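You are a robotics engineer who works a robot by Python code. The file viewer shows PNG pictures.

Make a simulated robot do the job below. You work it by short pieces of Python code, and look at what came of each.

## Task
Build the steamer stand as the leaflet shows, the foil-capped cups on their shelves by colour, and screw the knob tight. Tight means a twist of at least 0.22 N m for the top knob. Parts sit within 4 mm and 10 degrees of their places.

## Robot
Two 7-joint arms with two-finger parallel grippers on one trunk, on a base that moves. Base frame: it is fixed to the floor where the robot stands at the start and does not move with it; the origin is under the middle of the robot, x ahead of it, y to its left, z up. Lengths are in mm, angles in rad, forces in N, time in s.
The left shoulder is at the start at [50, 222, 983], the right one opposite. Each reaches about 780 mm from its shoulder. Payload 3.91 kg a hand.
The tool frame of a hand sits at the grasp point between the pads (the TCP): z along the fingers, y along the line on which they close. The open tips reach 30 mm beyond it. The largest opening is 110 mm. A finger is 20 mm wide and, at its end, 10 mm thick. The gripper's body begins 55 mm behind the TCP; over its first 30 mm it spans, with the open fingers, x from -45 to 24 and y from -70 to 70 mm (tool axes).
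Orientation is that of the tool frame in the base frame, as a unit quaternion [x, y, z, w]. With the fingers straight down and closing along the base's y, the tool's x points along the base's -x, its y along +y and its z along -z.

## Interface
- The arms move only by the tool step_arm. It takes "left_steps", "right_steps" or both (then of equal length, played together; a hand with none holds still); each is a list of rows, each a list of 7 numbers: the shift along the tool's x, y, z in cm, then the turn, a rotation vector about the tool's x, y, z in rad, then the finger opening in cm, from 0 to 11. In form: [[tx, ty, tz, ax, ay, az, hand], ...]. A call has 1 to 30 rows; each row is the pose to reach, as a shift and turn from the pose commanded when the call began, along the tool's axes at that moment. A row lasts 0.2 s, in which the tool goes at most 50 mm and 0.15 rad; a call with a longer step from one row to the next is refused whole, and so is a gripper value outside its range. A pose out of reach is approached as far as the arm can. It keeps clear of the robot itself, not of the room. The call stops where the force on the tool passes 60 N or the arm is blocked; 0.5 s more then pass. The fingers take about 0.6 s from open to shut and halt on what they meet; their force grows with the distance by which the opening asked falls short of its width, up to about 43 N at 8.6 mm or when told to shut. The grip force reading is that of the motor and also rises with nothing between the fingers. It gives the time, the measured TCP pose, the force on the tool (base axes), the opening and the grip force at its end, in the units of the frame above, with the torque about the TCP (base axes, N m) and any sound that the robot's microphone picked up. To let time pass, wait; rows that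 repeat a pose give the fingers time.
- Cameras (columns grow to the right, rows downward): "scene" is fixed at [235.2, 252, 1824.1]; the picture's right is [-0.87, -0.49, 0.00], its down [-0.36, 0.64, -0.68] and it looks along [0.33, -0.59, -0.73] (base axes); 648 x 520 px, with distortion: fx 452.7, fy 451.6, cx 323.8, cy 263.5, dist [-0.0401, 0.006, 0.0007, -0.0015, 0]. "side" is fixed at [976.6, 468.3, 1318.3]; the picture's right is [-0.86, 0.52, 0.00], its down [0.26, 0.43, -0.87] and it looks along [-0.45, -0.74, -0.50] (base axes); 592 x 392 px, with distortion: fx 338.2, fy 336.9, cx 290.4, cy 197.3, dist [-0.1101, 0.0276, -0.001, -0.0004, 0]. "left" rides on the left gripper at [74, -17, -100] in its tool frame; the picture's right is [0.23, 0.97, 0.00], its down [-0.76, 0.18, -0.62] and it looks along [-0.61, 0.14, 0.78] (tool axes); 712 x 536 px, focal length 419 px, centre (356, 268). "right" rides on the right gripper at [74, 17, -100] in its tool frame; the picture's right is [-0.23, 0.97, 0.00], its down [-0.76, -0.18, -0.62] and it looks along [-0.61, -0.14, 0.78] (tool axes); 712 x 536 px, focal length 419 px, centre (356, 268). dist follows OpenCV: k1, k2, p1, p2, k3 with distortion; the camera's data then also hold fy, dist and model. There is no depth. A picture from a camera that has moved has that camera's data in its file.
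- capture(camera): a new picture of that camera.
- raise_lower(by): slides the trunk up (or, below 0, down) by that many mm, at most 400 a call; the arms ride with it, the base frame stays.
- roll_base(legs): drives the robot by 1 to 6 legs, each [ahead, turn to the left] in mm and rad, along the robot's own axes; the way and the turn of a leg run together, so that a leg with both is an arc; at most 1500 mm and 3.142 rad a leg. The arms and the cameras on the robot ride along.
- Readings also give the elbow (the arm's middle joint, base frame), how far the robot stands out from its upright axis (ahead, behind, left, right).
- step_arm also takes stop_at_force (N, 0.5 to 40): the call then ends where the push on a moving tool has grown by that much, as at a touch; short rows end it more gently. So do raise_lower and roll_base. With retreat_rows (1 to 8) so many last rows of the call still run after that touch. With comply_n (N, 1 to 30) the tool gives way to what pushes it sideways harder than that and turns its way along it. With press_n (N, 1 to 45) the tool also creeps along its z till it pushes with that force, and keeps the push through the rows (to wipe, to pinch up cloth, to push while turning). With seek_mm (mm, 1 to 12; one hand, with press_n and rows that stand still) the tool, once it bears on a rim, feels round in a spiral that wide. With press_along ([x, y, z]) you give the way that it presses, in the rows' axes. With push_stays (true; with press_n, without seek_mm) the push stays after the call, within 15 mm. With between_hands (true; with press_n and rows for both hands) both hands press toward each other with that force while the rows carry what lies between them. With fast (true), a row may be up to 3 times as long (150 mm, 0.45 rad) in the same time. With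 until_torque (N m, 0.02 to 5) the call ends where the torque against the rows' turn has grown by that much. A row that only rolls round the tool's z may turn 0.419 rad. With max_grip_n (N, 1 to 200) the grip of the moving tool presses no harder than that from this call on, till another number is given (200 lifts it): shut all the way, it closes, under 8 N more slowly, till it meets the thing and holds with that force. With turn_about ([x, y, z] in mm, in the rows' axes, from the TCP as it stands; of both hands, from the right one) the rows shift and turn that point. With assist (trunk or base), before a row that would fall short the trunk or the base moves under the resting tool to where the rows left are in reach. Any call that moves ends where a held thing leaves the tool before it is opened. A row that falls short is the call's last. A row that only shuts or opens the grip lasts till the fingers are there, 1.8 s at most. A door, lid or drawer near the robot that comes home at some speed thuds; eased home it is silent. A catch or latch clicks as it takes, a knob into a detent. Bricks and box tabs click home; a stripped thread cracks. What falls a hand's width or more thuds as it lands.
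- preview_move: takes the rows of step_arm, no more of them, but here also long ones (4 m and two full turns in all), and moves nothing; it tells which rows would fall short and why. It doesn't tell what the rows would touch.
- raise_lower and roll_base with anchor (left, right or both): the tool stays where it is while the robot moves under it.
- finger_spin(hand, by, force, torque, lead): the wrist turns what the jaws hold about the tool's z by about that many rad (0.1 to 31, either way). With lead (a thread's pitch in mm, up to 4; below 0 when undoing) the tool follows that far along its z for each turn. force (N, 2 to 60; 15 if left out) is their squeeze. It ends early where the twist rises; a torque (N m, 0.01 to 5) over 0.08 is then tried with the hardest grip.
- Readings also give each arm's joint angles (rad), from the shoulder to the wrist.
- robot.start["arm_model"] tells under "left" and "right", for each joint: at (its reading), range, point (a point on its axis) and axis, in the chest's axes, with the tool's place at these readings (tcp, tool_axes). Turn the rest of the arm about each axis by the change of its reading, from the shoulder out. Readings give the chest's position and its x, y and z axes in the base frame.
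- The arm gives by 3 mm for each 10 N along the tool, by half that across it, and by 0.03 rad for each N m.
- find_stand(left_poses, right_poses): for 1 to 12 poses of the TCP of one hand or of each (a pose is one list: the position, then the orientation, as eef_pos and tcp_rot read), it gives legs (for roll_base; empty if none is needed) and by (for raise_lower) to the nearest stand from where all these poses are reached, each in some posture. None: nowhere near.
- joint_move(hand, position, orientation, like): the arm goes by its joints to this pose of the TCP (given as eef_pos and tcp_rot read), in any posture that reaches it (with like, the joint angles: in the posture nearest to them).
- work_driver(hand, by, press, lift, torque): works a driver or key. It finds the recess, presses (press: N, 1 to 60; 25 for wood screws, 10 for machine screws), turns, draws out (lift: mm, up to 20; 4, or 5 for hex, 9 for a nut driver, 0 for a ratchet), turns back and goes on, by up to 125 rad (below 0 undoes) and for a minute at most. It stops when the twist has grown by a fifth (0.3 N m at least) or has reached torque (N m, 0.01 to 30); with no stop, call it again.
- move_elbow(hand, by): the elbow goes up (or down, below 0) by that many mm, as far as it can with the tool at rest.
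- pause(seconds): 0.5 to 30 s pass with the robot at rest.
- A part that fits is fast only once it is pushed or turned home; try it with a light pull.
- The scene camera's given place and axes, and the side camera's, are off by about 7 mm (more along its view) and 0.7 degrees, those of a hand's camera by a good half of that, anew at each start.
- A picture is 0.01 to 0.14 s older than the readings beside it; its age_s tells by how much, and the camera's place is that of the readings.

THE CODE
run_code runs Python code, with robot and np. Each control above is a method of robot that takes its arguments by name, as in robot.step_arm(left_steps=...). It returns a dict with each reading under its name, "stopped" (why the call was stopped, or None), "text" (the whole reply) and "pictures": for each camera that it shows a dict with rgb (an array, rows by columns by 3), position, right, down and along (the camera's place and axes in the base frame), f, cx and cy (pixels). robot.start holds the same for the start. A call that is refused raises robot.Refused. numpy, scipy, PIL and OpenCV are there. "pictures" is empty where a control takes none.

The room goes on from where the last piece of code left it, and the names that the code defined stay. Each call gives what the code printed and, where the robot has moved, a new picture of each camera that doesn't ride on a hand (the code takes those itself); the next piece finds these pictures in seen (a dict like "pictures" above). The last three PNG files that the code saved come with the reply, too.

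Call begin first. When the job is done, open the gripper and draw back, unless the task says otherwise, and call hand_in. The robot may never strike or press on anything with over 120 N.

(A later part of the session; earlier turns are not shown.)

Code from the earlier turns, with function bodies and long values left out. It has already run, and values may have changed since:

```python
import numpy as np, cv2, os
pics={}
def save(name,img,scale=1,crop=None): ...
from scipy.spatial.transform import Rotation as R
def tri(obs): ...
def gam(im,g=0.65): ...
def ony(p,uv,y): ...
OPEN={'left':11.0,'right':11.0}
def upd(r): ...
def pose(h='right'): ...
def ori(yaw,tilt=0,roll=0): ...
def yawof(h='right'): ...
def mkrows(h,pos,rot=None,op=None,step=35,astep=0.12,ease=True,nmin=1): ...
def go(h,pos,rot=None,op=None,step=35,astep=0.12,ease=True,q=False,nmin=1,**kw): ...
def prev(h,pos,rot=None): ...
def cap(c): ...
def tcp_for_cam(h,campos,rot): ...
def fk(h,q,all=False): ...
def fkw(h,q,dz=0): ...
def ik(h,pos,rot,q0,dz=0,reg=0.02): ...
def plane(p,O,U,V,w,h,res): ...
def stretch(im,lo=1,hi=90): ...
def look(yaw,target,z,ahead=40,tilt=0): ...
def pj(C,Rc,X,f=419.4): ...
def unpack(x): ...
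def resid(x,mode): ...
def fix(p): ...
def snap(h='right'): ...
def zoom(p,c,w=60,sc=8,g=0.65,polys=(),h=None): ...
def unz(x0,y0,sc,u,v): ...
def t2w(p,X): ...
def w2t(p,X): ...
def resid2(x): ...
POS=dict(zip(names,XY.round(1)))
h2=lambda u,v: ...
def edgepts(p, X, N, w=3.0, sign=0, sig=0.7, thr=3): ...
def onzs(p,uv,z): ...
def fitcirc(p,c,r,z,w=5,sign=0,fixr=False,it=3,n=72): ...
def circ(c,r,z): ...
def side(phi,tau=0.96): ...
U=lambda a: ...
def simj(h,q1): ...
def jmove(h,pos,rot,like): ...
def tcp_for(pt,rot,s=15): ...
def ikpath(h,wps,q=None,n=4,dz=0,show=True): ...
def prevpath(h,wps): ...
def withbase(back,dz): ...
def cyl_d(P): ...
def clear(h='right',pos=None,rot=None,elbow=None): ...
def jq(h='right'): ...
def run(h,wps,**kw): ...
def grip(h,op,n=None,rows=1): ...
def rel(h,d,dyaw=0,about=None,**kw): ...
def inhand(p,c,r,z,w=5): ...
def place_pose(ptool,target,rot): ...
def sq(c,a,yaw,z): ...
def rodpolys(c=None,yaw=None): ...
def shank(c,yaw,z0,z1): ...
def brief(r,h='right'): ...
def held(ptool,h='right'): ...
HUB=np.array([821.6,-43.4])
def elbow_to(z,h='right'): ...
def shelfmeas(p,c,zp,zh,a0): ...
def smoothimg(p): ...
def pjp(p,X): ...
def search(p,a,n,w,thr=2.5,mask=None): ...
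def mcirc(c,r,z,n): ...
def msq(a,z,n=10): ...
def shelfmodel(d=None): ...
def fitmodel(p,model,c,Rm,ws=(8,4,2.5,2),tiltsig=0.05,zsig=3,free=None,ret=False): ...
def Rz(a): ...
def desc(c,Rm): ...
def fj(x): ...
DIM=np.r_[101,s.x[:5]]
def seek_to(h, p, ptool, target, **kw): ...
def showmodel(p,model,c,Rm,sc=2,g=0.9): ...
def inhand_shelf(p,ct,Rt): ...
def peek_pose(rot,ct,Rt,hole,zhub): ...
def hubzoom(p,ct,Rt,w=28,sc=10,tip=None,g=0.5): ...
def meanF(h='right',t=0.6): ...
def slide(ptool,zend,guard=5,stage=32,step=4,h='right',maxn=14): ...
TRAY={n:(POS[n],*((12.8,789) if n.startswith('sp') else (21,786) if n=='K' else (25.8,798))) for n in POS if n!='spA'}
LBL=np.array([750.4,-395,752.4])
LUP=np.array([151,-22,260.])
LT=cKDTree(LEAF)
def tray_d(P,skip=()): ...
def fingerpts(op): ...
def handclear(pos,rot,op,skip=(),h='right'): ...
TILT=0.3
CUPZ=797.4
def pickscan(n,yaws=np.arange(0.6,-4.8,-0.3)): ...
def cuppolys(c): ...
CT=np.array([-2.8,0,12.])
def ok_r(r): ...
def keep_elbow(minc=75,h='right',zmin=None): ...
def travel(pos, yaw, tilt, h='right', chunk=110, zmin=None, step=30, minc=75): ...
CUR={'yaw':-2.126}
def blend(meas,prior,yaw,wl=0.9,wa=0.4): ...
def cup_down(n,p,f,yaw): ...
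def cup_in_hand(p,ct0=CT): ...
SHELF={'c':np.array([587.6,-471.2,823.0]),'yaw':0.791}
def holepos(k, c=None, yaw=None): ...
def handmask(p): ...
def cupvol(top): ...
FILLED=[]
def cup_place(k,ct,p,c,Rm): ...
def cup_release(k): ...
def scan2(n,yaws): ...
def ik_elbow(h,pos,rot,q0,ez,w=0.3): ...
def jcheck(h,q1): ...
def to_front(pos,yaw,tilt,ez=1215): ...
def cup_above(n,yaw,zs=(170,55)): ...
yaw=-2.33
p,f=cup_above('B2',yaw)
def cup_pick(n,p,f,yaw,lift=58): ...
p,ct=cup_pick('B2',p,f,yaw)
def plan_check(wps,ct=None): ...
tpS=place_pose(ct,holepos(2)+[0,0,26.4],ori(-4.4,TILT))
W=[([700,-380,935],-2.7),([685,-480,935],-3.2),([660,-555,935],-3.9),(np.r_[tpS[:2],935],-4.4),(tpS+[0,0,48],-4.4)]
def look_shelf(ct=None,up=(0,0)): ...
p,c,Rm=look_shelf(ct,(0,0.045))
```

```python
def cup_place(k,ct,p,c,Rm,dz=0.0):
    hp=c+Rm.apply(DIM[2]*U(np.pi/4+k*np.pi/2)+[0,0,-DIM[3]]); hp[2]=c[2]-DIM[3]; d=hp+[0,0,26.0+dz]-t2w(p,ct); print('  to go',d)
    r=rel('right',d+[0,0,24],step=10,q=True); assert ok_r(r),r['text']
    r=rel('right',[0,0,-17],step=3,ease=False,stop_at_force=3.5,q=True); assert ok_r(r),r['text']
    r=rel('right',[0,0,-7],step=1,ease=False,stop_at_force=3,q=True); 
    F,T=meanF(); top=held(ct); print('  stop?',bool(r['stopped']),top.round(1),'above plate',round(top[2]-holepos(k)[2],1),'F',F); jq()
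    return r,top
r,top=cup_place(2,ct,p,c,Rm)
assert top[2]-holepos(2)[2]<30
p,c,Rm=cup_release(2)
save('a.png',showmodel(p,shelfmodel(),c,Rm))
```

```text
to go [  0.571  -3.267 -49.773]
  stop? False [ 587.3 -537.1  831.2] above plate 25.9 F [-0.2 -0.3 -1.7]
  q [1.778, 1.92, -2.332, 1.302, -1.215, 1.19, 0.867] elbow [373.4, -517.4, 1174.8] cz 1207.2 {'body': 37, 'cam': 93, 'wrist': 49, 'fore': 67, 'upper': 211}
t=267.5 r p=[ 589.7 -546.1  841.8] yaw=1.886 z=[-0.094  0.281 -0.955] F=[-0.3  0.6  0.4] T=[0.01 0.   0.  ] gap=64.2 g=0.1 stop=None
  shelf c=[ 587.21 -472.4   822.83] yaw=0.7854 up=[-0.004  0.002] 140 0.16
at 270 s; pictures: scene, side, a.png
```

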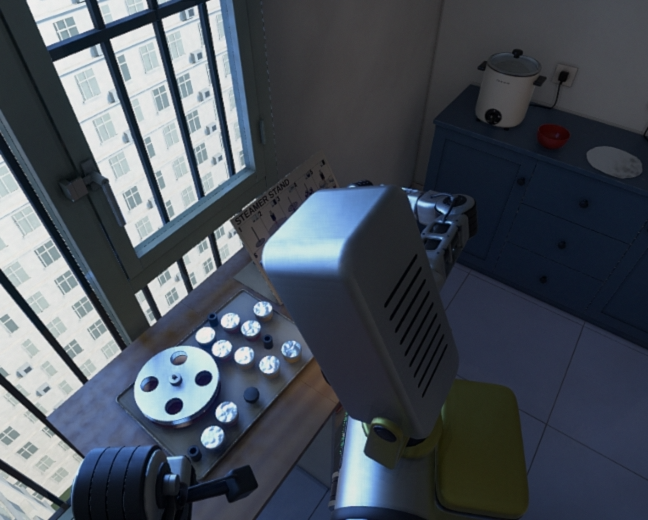

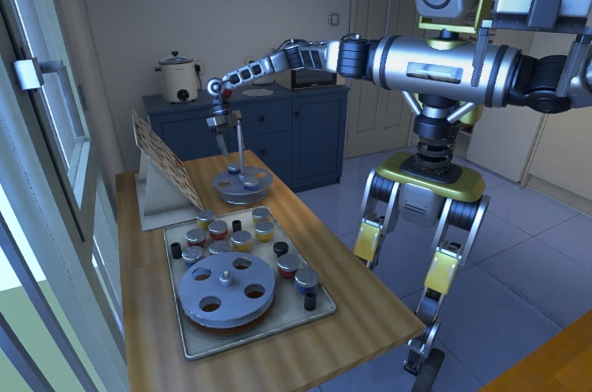

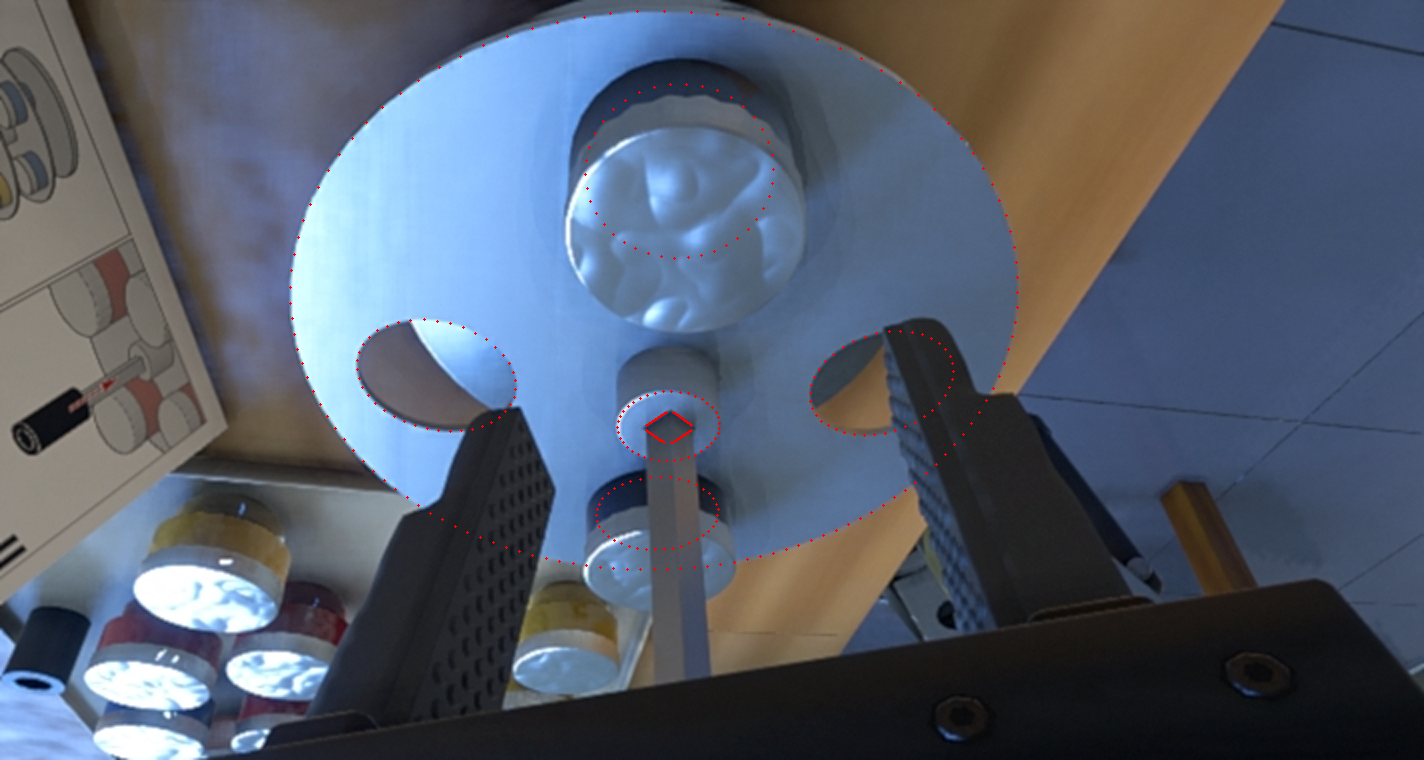

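```python
OPEN['right']=6.0
W=[(np.r_[tpS[:2],940],-4.4),([660,-555,940],-3.9),([685,-480,940],-3.2),([700,-380,940],-2.7),([790,-250,950],-1.5)]
for pos,yw in W: travel(pos,yw,TILT,chunk=90,step=28,minc=70)
yaw=-0.86
p,f=cup_above('B3',yaw,zs=(110,55))
print([ (n,fitcirc(p,POS[n],25.4,CUPZ,w=7)) for n in ('R2','R3')])
save('a.png',zoom(p,(356,180),356,2,h=180,g=0.8,polys=[(circ(f[0],25.4,CUPZ),(255,0,0)),(circ(HUB,101,806),(0,255,0))]))
```

```text
t=271.7 r p=[ 593.1 -545.6  940.5] yaw=1.880 z=[-0.092  0.28  -0.956] F=[0.  1.2 0.1] T=[ 0.01 -0.03  0.  ] gap=61.1 g=0.0 stop=None
  q [1.649, 2.046, -1.871, 1.463, -1.328, 1.497, 0.998] elbow [337.8, -518.2, 1188.2] cz 1205.1 {'body': 37, 'cam': 125, 'wrist': 60, 'fore': 117, 'upper': 243}
t=273.4 r p=[ 658.8 -556.7  940.5] yaw=2.383 z=[-0.22   0.207 -0.953] F=[-0.4  0.5 -0.6] T=[ 0.   -0.03  0.01] gap=60.1 g=0.0 stop=None
  q [1.623, 1.719, -1.918, 1.129, -1.3, 1.569, 0.483] elbow [435.6, -506.7, 1195.2] cz 1205.2 {'body': 76, 'cam': 159, 'wrist': 95, 'fore': 117, 'upper': 181}
t=275.5 r p=[ 684.9 -479.6  938.7] yaw=3.081 z=[-0.292  0.019 -0.956] F=[ 0.7  0.2 -0.2] T=[-0.03 -0.01  0.  ] gap=60.1 g=0.0 stop=None
  q [1.569, 1.625, -1.85, 1.408, -1.47, 1.583, 0.18] elbow [462.3, -500.3, 1198.8] cz 1205.1 {'body': 62, 'cam': 144, 'wrist': 81, 'fore': 101, 'upper': 168}
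t=278.2 r p=[ 701.1 -380.2  940.4] yaw=-2.692 z=[-0.266 -0.124 -0.956] F=[ 0.  -0.4  0.1] T=[0. 0. 0.] gap=60.1 g=0.0 stop=None
  q [1.539, 1.477, -1.808, 1.655, -1.569, 1.599, 0.079] elbow [501.3, -481.2, 1197.3] cz 1205.2 {'body': 106, 'cam': 185, 'wrist': 126, 'fore': 114, 'upper': 148}
t=281.9 r p=[ 792.  -250.6  948.3] yaw=-1.499 z=[ 0.023 -0.294 -0.955] F=[ 0.4 -0.1  0.1] T=[-0.01 -0.02  0.03] gap=60.1 g=0.0 stop=None
  q [1.534, 1.065, -1.765, 1.599, -1.801, 1.567, -0.728] elbow [595.1, -401.5, 1197.1] cz 1205.1 {'body': 224, 'cam': 325, 'wrist': 270, 'fore': 151, 'upper': 141}
  clear [(154, 222), (159, 235), (166, 246), (175, 259), (188, 277)]
t=283.9 r p=[ 843.8 -185.3  918.7] yaw=-0.863 z=[ 0.191 -0.227 -0.955] F=[-0.2 -0.6 -0.9] T=[-0.02 -0.02 -0.03] gap=60.1 g=0.2 stop=None
  q [1.477, 0.867, -1.778, 1.429, -1.895, 1.363, -1.283] elbow [626.5, -348.3, 1178.8] cz 1205.1 {'body': 264, 'cam': 344, 'wrist': 306, 'fore': 161, 'upper': 151}
t=285.1 r p=[ 847.1 -184.8  862.8] yaw=-0.861 z=[ 0.19  -0.22  -0.957] F=[0.5 0.5 0. ] T=[-0.02  0.03  0.02] gap=60.1 g=0.1 stop=None
  q [1.431, 0.803, -1.887, 1.328, -1.878, 1.215, -1.269] elbow [630.7, -335.4, 1164.8] cz 1200.2 {'body': 240, 'cam': 326, 'wrist': 280, 'fore': 159, 'upper': 149}
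  seen (array([ 853.143, -190.942]), np.float64(25.22662782404512), 71) [ 850.  -189.8]
[('R2', (array([ 823.71 , -261.456]), np.float64(25.48223791174266), 42)), ('R3', (array([ 788.488, -179.743]), np.float64(25.547108862486702), 41))]
at 285 s; pictures: scene, side, a.png
```

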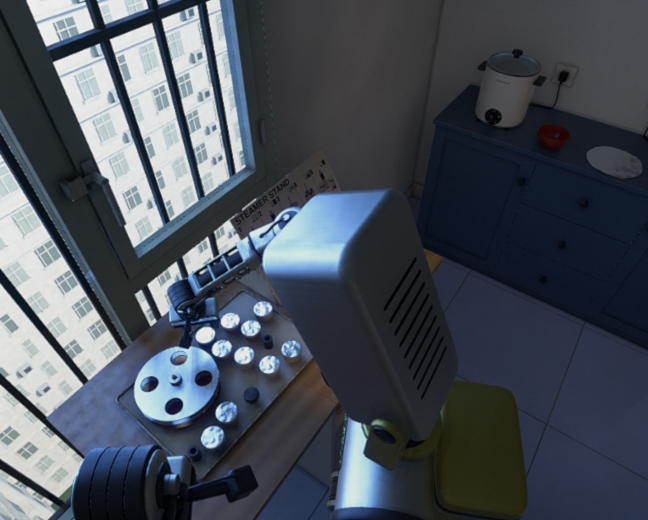

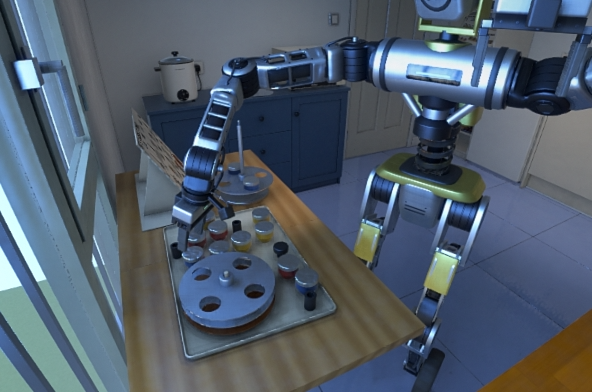

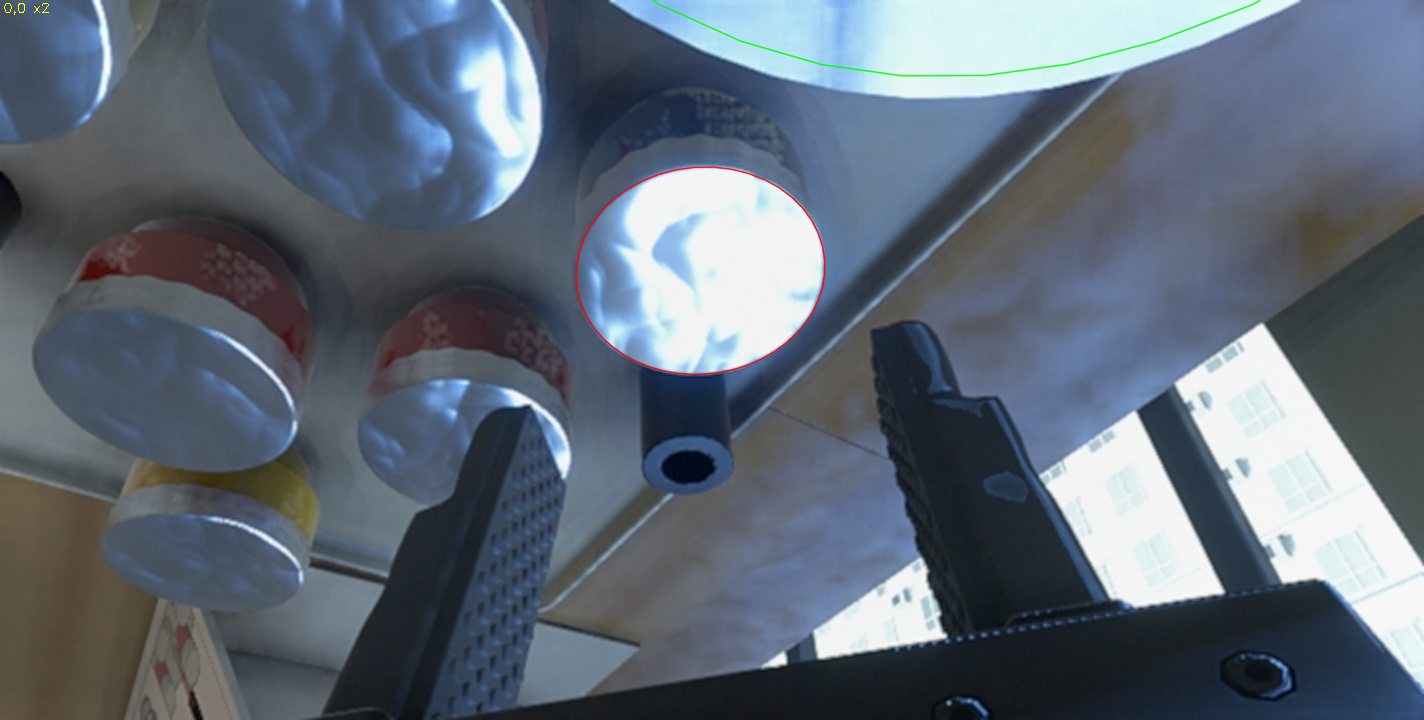

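```python
POS['B3']=POS['B3']+[1.2,-0.6]
p,ct=cup_pick('B3',p,f,yaw,lift=70)
im1=zoom(p,(356,180),356,1,h=180,g=0.8,polys=[(circ(t2w(p,ct),25.4,t2w(p,ct)[2]),(255,0,0))])
tpE=place_pose(ct,holepos(3)+[0,0,26.4],ori(-2.95,TILT))
W=[([790,-260,935],-1.6),([700,-380,940],-2.6),(np.r_[tpE[:2],940],-2.95),(tpE+[0,0,48],-2.95)]
plan_check(W,ct)
for pos,yw in W[:3]: travel(pos,yw,TILT,chunk=80,step=22,minc=70)
travel(*W[3],TILT,step=15,minc=55)
p,c,Rm=look_shelf(ct)
save('a.png',im1); save('b.png',showmodel(p,shelfmodel(),c,Rm))
```

```text
t=288.3 r p=[ 849.1 -185.8  807. ] yaw=-0.861 z=[ 0.19  -0.22  -0.957] F=[ 0.2 -0.5  0.2] T=[ 0.   -0.04  0.01] gap=60.1 g=0.1 stop=None
  q [1.316, 0.73, -1.895, 1.187, -1.897, 1.105, -1.281] elbow [630.6, -314.2, 1137.4] cz 1200.2 {'body': 223, 'cam': 310, 'wrist': 260, 'fore': 154, 'upper': 144}
  cup in tool [-1.872  0.052 12.206] (array([ 852.911, -190.274]), np.float64(25.004747925877286), 68)
t=289.5 r p=[ 849.  -185.7  807. ] yaw=-0.861 z=[ 0.19  -0.22  -0.957] F=[-0.3 -0.5 -0.2] T=[0.01 0.01 0.02] gap=50.8 g=11.6 stop=None
  held cup [-1.6   0.49 11.58] 52 0.21
  F [ 0.3 -0.8 -1.6]
   [ 790. -260.  935.] -1.6 finger/tray,body/tray,leaf,stand,cup [ 48.  97. 129. 179.  31.]
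   [ 700. -380.  940.] -2.6 finger/tray,body/tray,leaf,stand,cup [105. 173.  83.  87.  57.]
   [ 658. -469.  940.] -2.95 finger/tray,body/tray,leaf,stand,cup [124. 188.  82.  34.  30.]
   [ 658. -469.  890.] -2.95 finger/tray,body/tray,leaf,stand,cup [138. 157.  69.  25.   1.]
6 every row is in reach
t=296.4 r p=[ 791.8 -258.1  935.7] yaw=-1.598 z=[-0.01  -0.296 -0.955] F=[ 0.4 -0.6 -0.6] T=[ 0.   -0.01 -0.01] gap=50.8 g=10.7 stop=None
  q [1.573, 1.056, -1.848, 1.562, -1.758, 1.532, -0.654] elbow [596.7, -399.4, 1193.7] cz 1200.2 {'body': 217, 'cam': 317, 'wrist': 263, 'fore': 149, 'upper': 139}
t=300.1 r p=[ 700.8 -381.1  940.6] yaw=-2.595 z=[-0.253 -0.153 -0.955] F=[-0.8 -0.4 -1.3] T=[-0.01  0.    0.01] gap=50.8 g=10.9 stop=None
  q [1.532, 1.484, -1.789, 1.681, -1.597, 1.618, 0.007] elbow [501.9, -482.1, 1192.5] cz 1200.2 {'body': 108, 'cam': 187, 'wrist': 126, 'fore': 112, 'upper': 143}
t=302.8 r p=[ 657.6 -470.2  939.8] yaw=-2.948 z=[-0.292 -0.062 -0.954] F=[-0.6  0.1 -0.7] T=[-0.01 -0.01  0.01] gap=50.8 g=11.5 stop=None
  q [1.497, 1.71, -1.766, 1.609, -1.557, 1.606, 0.054] elbow [437.7, -508.2, 1197.9] cz 1200.2 {'body': 34, 'cam': 120, 'wrist': 56, 'fore': 93, 'upper': 182}
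t=304.2 r p=[ 656.3 -469.1  890.5] yaw=-2.947 z=[-0.287 -0.056 -0.956] F=[ 0.6 -0.1 -1.4] T=[0.   0.01 0.03] gap=50.8 g=11.2 stop=None
  q [1.408, 1.653, -1.854, 1.552, -1.534, 1.424, 0.044] elbow [454.9, -498.1, 1192.7] cz 1200.2 {'body': 32, 'cam': 104, 'wrist': 43, 'fore': 60, 'upper': 167}
  shelf c=[ 587.41 -472.33  821.01] yaw=0.7901 up=[ 0.006 -0.005] 72 0.35
at 304 s; pictures: scene, side, a.png, b.png
```

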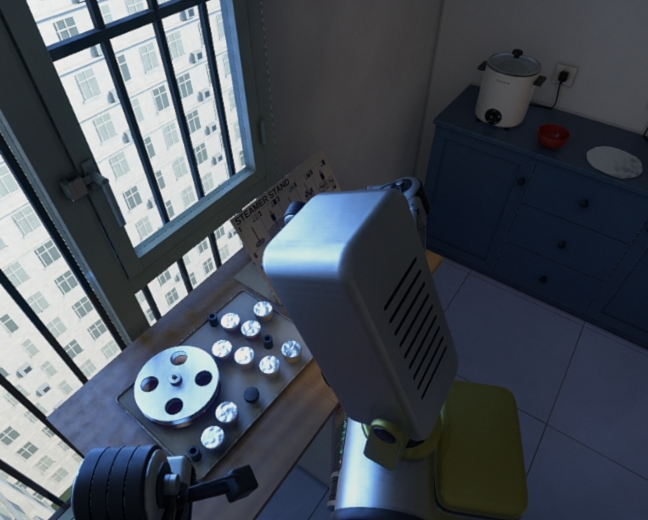

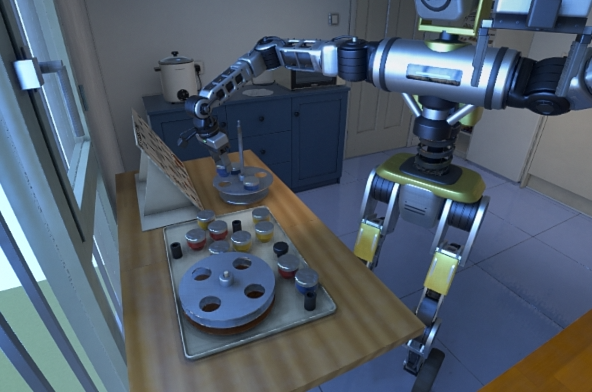

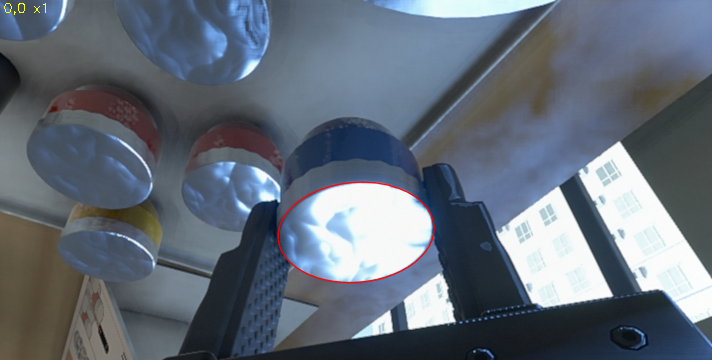

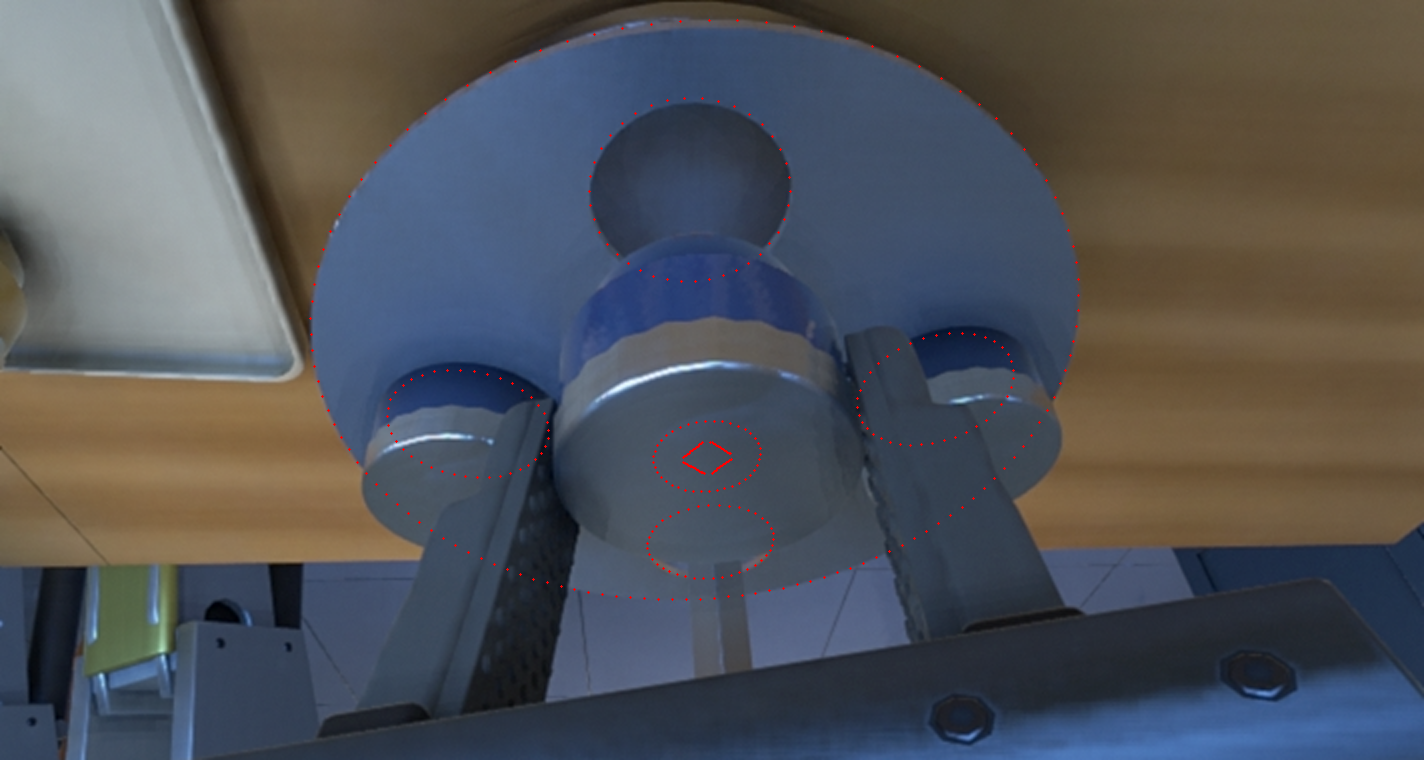

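```python
c=c+[0,0.4,0.7]
r,top=cup_place(3,ct,p,c,Rm,dz=-0.5)
assert top[2]-holepos(3)[2]<30
p,c,Rm=cup_release(3)
save('a.png',showmodel(p,shelfmodel(),c,Rm))
```

```text
to go [  0.914   0.146 -51.183]
  stop? False [ 651.3 -470.1  830.5] above plate 25.2 F [0.5 0.6 1.1]
  q [1.307, 1.559, -1.93, 1.463, -1.485, 1.25, 0.033] elbow [477.4, -490.9, 1184.6] cz 1200.2 {'body': 32, 'cam': 88, 'wrist': 43, 'fore': 30, 'upper': 147}
t=310.7 r p=[ 656.1 -468.7  841.1] yaw=-2.957 z=[-0.287 -0.054 -0.956] F=[ 0.4 -0.3 -0.7] T=[ 0.02 -0.01  0.02] gap=63.9 g=0.1 stop=None
  shelf c=[ 587.9  -473.18  822.28] yaw=0.8341 up=[ 0.023 -0.003] 96 0.26
at 314 s; pictures: scene, side, a.png
```

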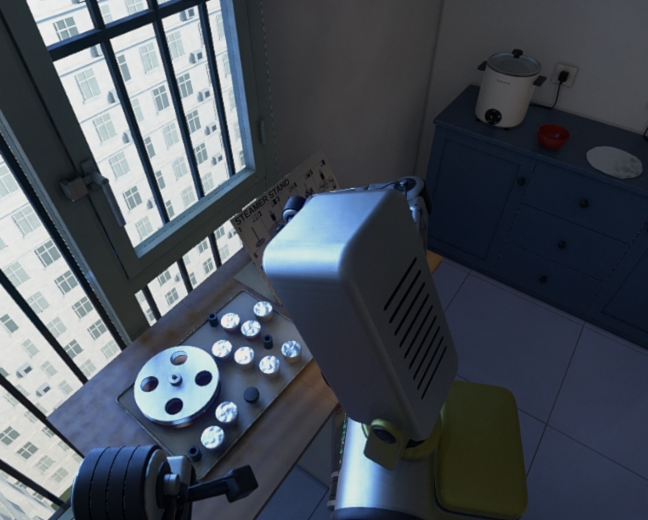

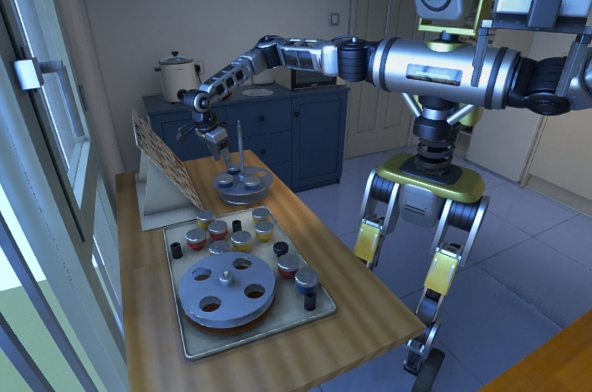

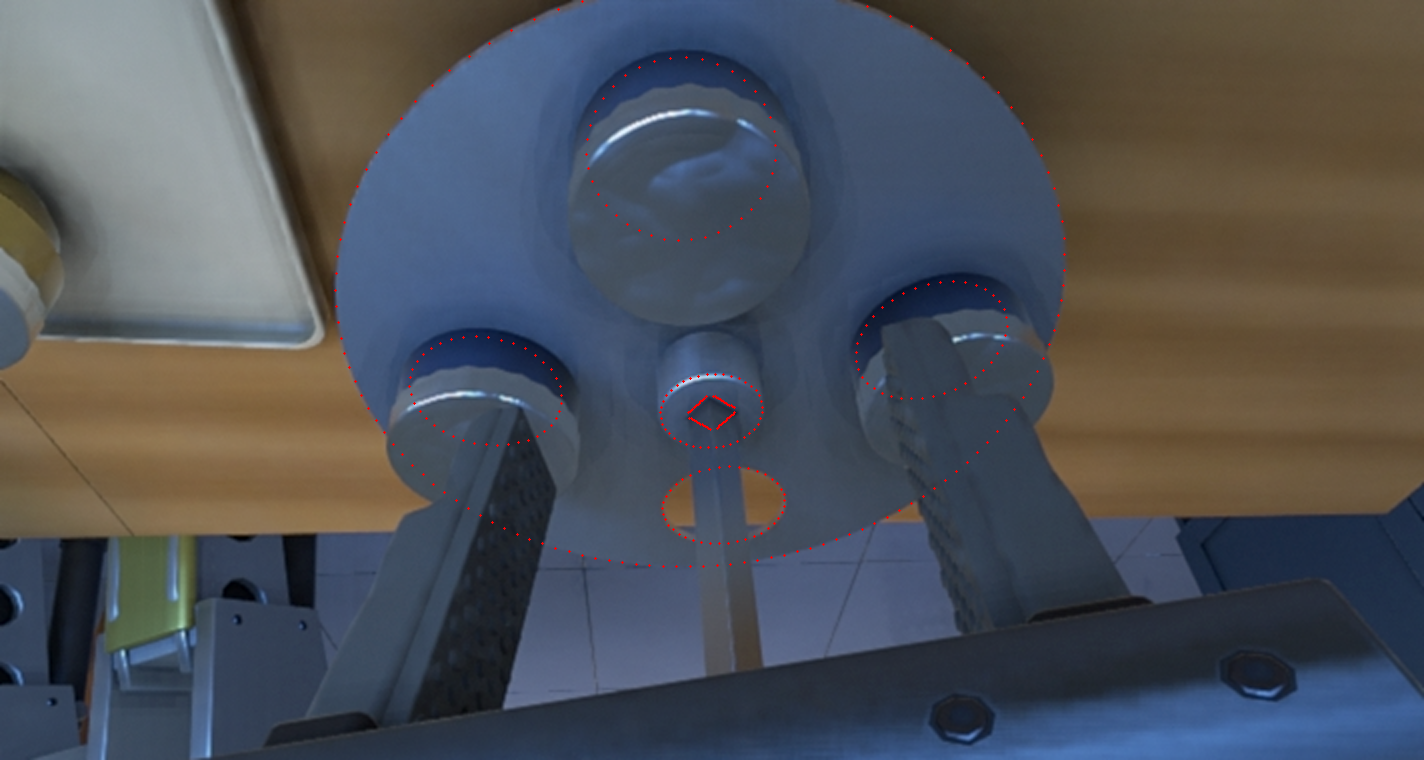

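```python
POS['B4']=np.array([660.2,21.0]); POS['R4']=np.array([669.3,-43.8]); TRAY['B4']=(POS['B4'],25.8,798); TRAY['R4']=(POS['R4'],25.8,798)
OPEN['right']=6.2
for pos,yw in [(np.r_[tpE[:2],945],-2.95),([700,-380,945],-2.5),([740,-200,950],-1.7)]: travel(pos,yw,TILT,chunk=90,minc=70)
yaw=-1.5
p,f=cup_above('B4',yaw,zs=(120,55))
im0=zoom(p,(356,180),356,1,h=180,g=0.8,polys=[(circ(f[0],25.4,CUPZ),(255,0,0))])
assert np.linalg.norm(f[0]-POS['B4'])<5
p,ct=cup_pick('B4',p,f,yaw,lift=70)
im1=zoom(p,(356,180),356,1,h=180,g=0.8,polys=[(circ(t2w(p,ct),25.4,t2w(p,ct)[2]),(255,0,0))])
save('a.png',np.hstack([im0,im1]))
tpW=place_pose(ct,holepos(1)+[0,0,26.4],ori(-0.5,TILT))
W=[([680,-120,935],-1.5),([630,-300,935],-1.4),([530,-380,935],-0.95),(np.r_[tpW[:2],935],-0.5),(tpW+[0,0,48],-0.5)]
plan_check(W,ct)
```

```text
t=315.1 r p=[ 658.9 -470.5  944.1] yaw=-2.947 z=[-0.287 -0.054 -0.956] F=[0.5 0.  0.1] T=[ 0.03  0.02 -0.02] gap=64.2 g=0.0 stop=None
  q [1.419, 1.716, -1.684, 1.607, -1.541, 1.6, 0.044] elbow [440.0, -508.3, 1199.6] cz 1200.2 {'body': 35, 'cam': 123, 'wrist': 58, 'fore': 97, 'upper': 182}
t=317.7 r p=[ 700.9 -381.7  946.3] yaw=-2.506 z=[-0.243 -0.178 -0.954] F=[ 0.1 -0.2  0.2] T=[-0.01  0.02 -0.05] gap=64.4 g=0.1 stop=None
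  q [1.407, 1.489, -1.632, 1.7, -1.635, 1.655, -0.068] elbow [497.8, -482.5, 1194.1] cz 1200.2 {'body': 109, 'cam': 190, 'wrist': 128, 'fore': 115, 'upper': 146}
t=322.3 r p=[ 740.3 -201.8  949.4] yaw=-1.698 z=[-0.037 -0.299 -0.954] F=[-1.   0.8  0.6] T=[ 0.01 -0.01  0.01] gap=61.8 g=0.1 stop=None
  q [1.47, 1.021, -1.669, 1.763, -1.761, 1.691, -0.337] elbow [600.1, -389.0, 1180.8] cz 1200.0 {'body': 250, 'cam': 345, 'wrist': 287, 'fore': 141, 'upper': 131}
  clear [(411, 372), (416, 377), (422, 381), (430, 389), (440, 404)]
t=326.4 r p=[660.5  28.6 929. ] yaw=-1.499 z=[ 0.021 -0.288 -0.957] F=[ 0.6  0.1 -0.4] T=[ 0.   -0.01 -0.02] gap=61.8 g=0.0 stop=None
  q [1.405, 0.358, -1.658, 1.614, -1.742, 1.724, -0.016] elbow [650.7, -204.3, 1153.4] cz 1203.5 {'body': 408, 'cam': 506, 'wrist': 441, 'fore': 255, 'upper': 241}
t=327.8 r p=[657.8  28.5 862.5] yaw=-1.499 z=[ 0.029 -0.294 -0.955] F=[-0.7  0.1  0. ] T=[-0.03  0.02 -0.01] gap=61.8 g=0.1 stop=None
  q [1.297, 0.316, -1.733, 1.518, -1.843, 1.616, -0.033] elbow [641.5, -195.2, 1119.8] cz 1203.5 {'body': 386, 'cam': 482, 'wrist': 417, 'fore': 247, 'upper': 234}
  seen (array([660.432,  20.141]), np.float64(25.304153005453113), 63) [660.2  21. ]
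t=330.8 r p=[661.6  25.9 808.7] yaw=-1.498 z=[ 0.019 -0.299 -0.954] F=[0.2 0.2 0.8] T=[ 0.02  0.   -0.04] gap=61.8 g=0.1 stop=None
  q [1.21, 0.278, -1.78, 1.391, -1.901, 1.52, -0.08] elbow [637.2, -185.9, 1097.9] cz 1203.5 {'body': 370, 'cam': 464, 'wrist': 399, 'fore': 247, 'upper': 234}
  cup in tool [-1.074 -0.537 13.266] (array([660.371,  19.869]), np.float64(25.209573191802928), 55)
t=332.2 r p=[661.5  25.9 808.7] yaw=-1.498 z=[ 0.019 -0.299 -0.954] F=[0.8 0.7 0.4] T=[ 0.01 -0.05 -0.01] gap=50.0 g=12.1 stop=None
  held cup [ 0.42  0.51 10.92] 55 0.18
  F [ 0.   0.2 -1.3]
   [ 680. -120.  935.] -1.5 finger/tray,body/tray,leaf,stand,cup [ 56. 125. 288. 254.  32.]
   [ 630. -300.  935.] -1.4 finger/tray,body/tray,leaf,stand,cup [100. 155. 174.  93.  77.]
   [ 530. -380.  935.] -0.95 finger/tray,body/tray,leaf,stand,cup [106. 182. 174.  72.  45.]
   [ 520. -471.  935.] -0.5 finger/tray,body/tray,leaf,stand,cup [138. 189. 236.  25.  30.]
   [ 520. -471.  890.] -0.5 finger/tray,body/tray,leaf,stand,cup [180. 196. 221.  25.   1.]
8 right hand would fall short: row 6, 7 (row 6: joint 4 at its end (1 is at the shoulder); short by 49.0 mm and 0.157 rad; another posture of the arm reaches the last pose; with assist the robot looks for a place from which the rows are in reach)
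at 336 s; pictures: scene, side, a.png
```

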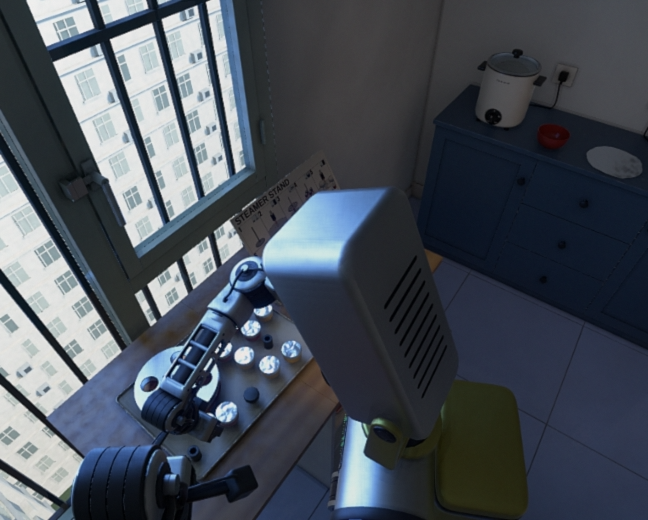

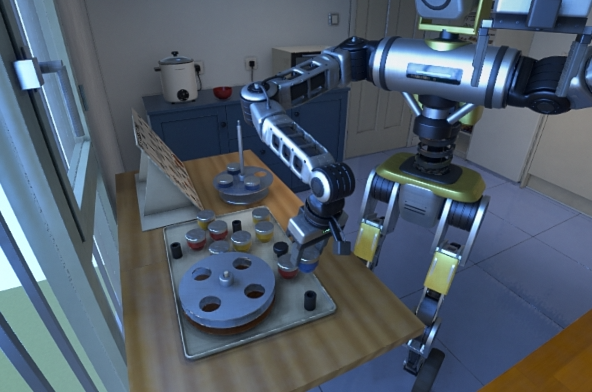

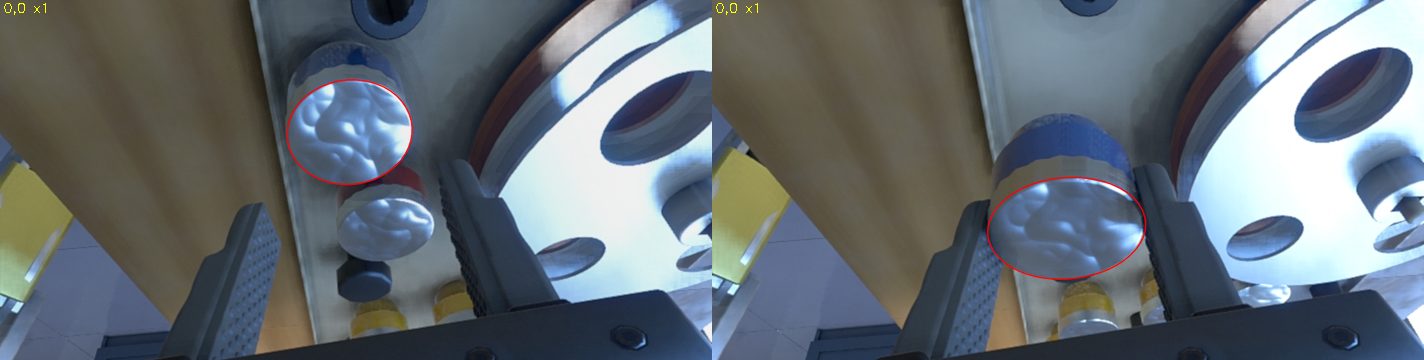

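```python
W=[([680,-120,935],-1.5),([640,-300,930],-1.5),([590,-390,915],-1.5),([540,-418,910],-1.1),(np.r_[tpW[:2],905],-0.5),(tpW+[0,0,48],-0.5)]
plan_check(W,ct)
```

```text
[ 680. -120.  935.] -1.5 finger/tray,body/tray,leaf,stand,cup [ 56. 125. 288. 254.  32.]
   [ 640. -300.  930.] -1.5 finger/tray,body/tray,leaf,stand,cup [100. 155. 164.  92.  76.]
   [ 590. -390.  915.] -1.5 finger/tray,body/tray,leaf,stand,cup [101. 167. 161.  46.  25.]
   [ 540. -418.  910.] -1.1 finger/tray,body/tray,leaf,stand,cup [128. 167. 174.  34.  20.]
   [ 520. -471.  905.] -0.5 finger/tray,body/tray,leaf,stand,cup [145. 172. 210.  24.  15.]
   [ 520. -471.  890.] -0.5 finger/tray,body/tray,leaf,stand,cup [180. 196. 221.  25.   1.]
9 every row is in reach
at 336 s; pictures: scene, side
```

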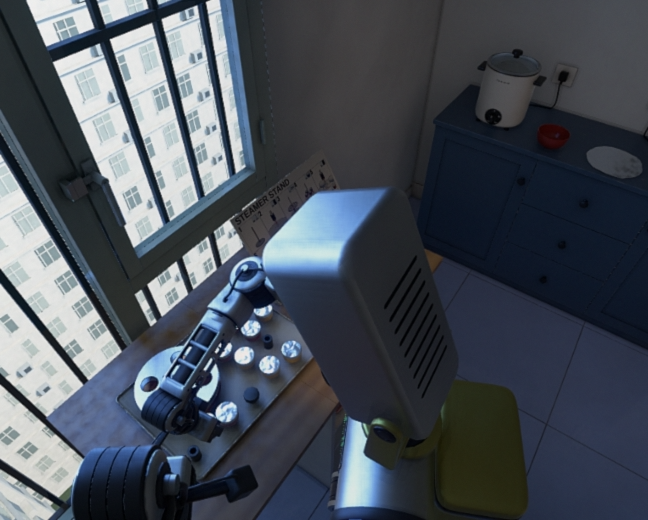

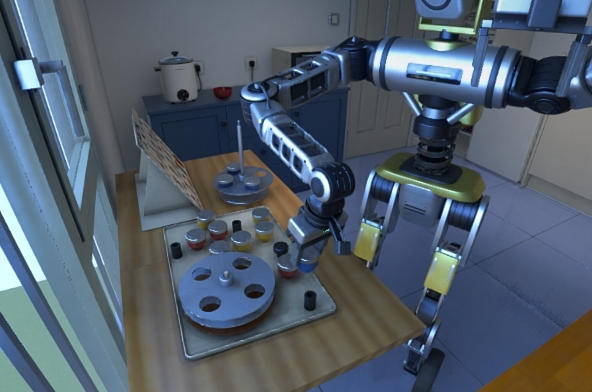

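```python
for pos,yw in W[:2]: travel(pos,yw,TILT,chunk=90,step=22,minc=80)
for pos,yw in W[2:]: travel(pos,yw,TILT,chunk=60,step=15,minc=55)
ct=cup_in_hand(snap(),ct)
p,c,Rm=look_shelf(ct,(0.03,0))
save('b.png',showmodel(p,shelfmodel(),c,Rm))
```

```text
t=339.0 r p=[ 679.  -120.8  934.9] yaw=-1.501 z=[ 0.02  -0.295 -0.955] F=[ 0.4 -0.2 -1.5] T=[ 0.06 -0.01  0.  ] gap=50.0 g=12.2 stop=None
  q [1.466, 0.841, -1.723, 1.946, -1.772, 1.681, -0.164] elbow [628.5, -344.8, 1172.9] cz 1198.5 {'body': 282, 'cam': 384, 'wrist': 320, 'fore': 159, 'upper': 149}
t=342.9 r p=[ 639.9 -298.2  929.9] yaw=-1.501 z=[ 0.02  -0.295 -0.955] F=[-0.6  0.3 -1.1] T=[ 0.01 -0.01  0.01] gap=50.0 g=11.9 stop=None
  q [1.421, 1.497, -1.759, 2.234, -1.941, 1.576, -0.506] elbow [493.8, -483.3, 1189.1] cz 1198.5 {'body': 134, 'cam': 222, 'wrist': 157, 'fore': 124, 'upper': 143}
t=346.0 r p=[ 593.  -390.4  914.6] yaw=-1.491 z=[ 0.031 -0.293 -0.956] F=[ 0.3 -0.5 -0.5] T=[ 0.02  0.   -0.01] gap=50.0 g=12.0 stop=None
  q [1.337, 1.876, -1.803, 2.3, -2.061, 1.391, -0.766] elbow [391.2, -518.4, 1207.0] cz 1196.1 {'body': 45, 'cam': 121, 'wrist': 58, 'fore': 100, 'upper': 218}
t=347.5 r p=[ 538.5 -418.4  908.4] yaw=-1.104 z=[ 0.13  -0.268 -0.955] F=[-0.3  0.  -1.1] T=[-0.01 -0.01  0.02] gap=50.0 g=12.5 stop=None
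  q [1.203, 2.154, -1.848, 2.445, -2.234, 1.145, -1.183] elbow [314.4, -511.1, 1242.0] cz 1193.1 {'body': 34, 'cam': 107, 'wrist': 48, 'fore': 97, 'upper': 279}
t=349.5 r p=[ 519.8 -469.9  906.8] yaw=-0.500 z=[ 0.259 -0.138 -0.956] F=[-0.2 -0.9 -0.4] T=[ 0.02  0.01 -0.01] gap=50.0 g=12.1 stop=None
  q [0.976, 2.342, -1.876, 2.311, -2.176, 0.585, -1.983] elbow [283.4, -491.0, 1299.9] cz 1195.7 {'body': 25, 'cam': 98, 'wrist': 41, 'fore': 90, 'upper': 310}
t=350.6 r p=[ 518.4 -471.1  888.7] yaw=-0.500 z=[ 0.259 -0.138 -0.956] F=[-0.4 -0.5 -1.2] T=[0. 0. 0.] gap=50.0 g=12.3 stop=None
  q [1.044, 2.307, -1.955, 2.278, -2.243, 0.593, -1.955] elbow [282.7, -494.6, 1284.7] cz 1195.6 {'body': 26, 'cam': 96, 'wrist': 41, 'fore': 81, 'upper': 306}
  held cup [ 0.13  0.52 10.99] 39 0.25
  shelf c=[ 586.52 -472.77  821.88] yaw=0.8335 up=[ 0.026 -0.002] 72 0.17
at 351 s; pictures: scene, side, b.png
```

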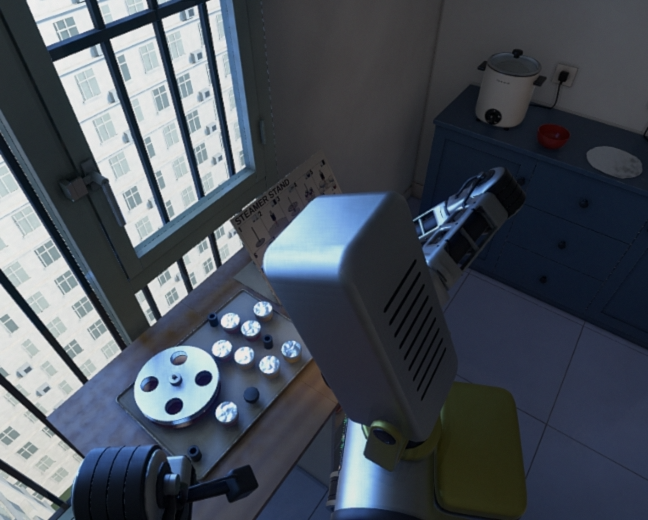

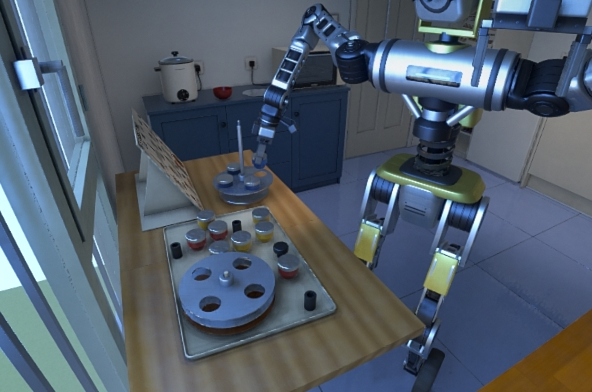

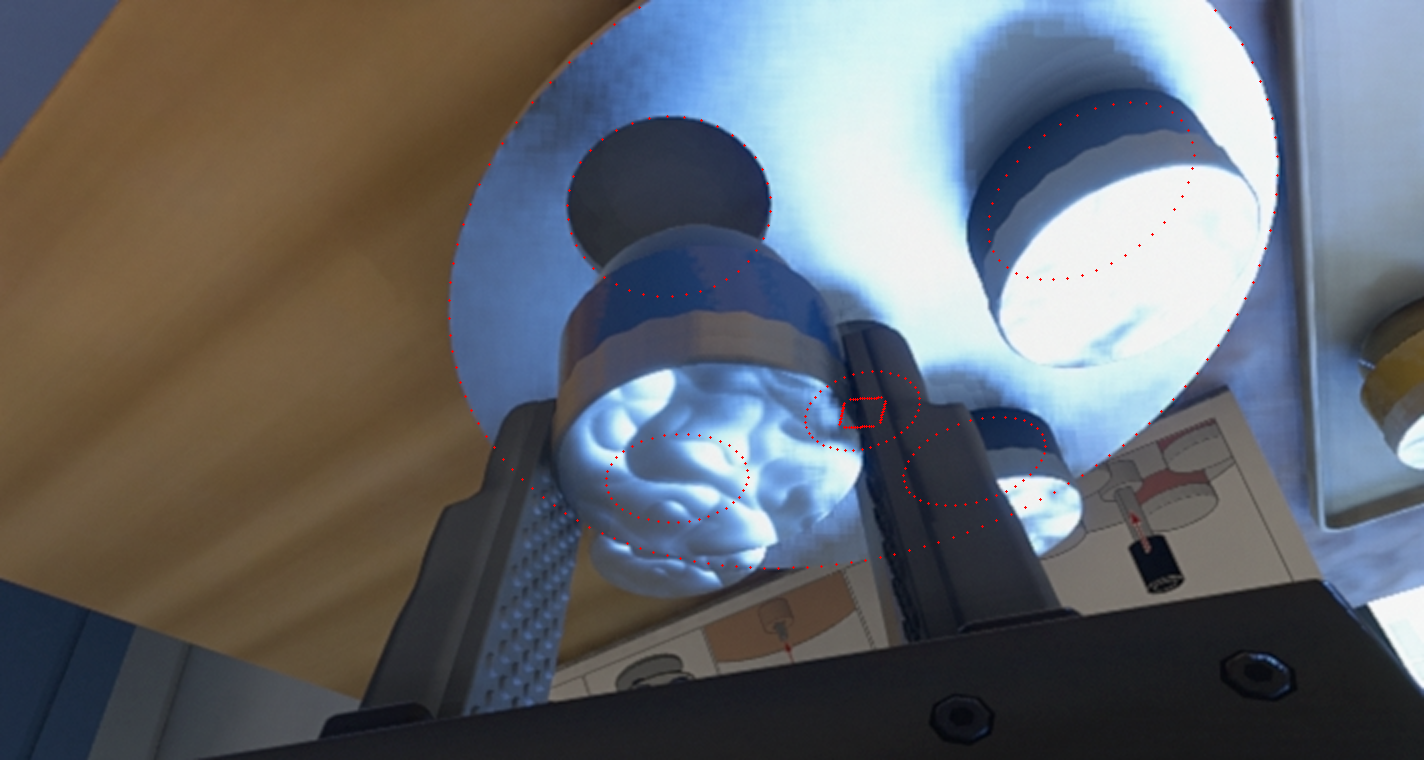

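```python
SHELF['yaw']=0.83
r,top=cup_place(1,ct,p,c,Rm)
assert top[2]-holepos(1)[2]<30
p,c,Rm=cup_release(1)
save('a.png',showmodel(p,shelfmodel(),c,Rm))
```

```text
to go [ -1.308  -3.837 -48.79 ]
t=355.8 r p=[ 518.2 -474.   841.6] yaw=-0.501 z=[ 0.261 -0.144 -0.955] F=[ 0.3 -0.4  0.5] T=[0.03 0.01 0.  ] gap=50.0 g=12.7 stop=stopped in row 7 (right hand): the force on the tool changed by as much as was asked; the commanded pose now lies on the row's line, as far along as the tool got
   > stopped in row 7 (right hand): the force on the tool changed by as much as was asked; the commanded pose now lies on the row's line, as far along as the tool got
  stop? True [ 521.3 -475.1  831.1] above plate 25.8 F [0.1 0.6 1.7]
  q [1.187, 2.204, -2.173, 2.178, -2.45, 0.572, -1.819] elbow [295.9, -507.5, 1246.8] cz 1195.6 {'body': 25, 'cam': 82, 'wrist': 41, 'fore': 66, 'upper': 289}
t=357.5 r p=[ 518.2 -474.1  841.6] yaw=-0.501 z=[ 0.261 -0.144 -0.955] F=[-0.1  0.2  0.2] T=[ 0.01 -0.02 -0.01] gap=64.3 g=0.0 stop=None
  shelf c=[ 586.38 -471.85  823.15] yaw=0.8400 up=[ 0.007 -0.004] 77 0.18
at 360 s; pictures: scene, side, a.png
```

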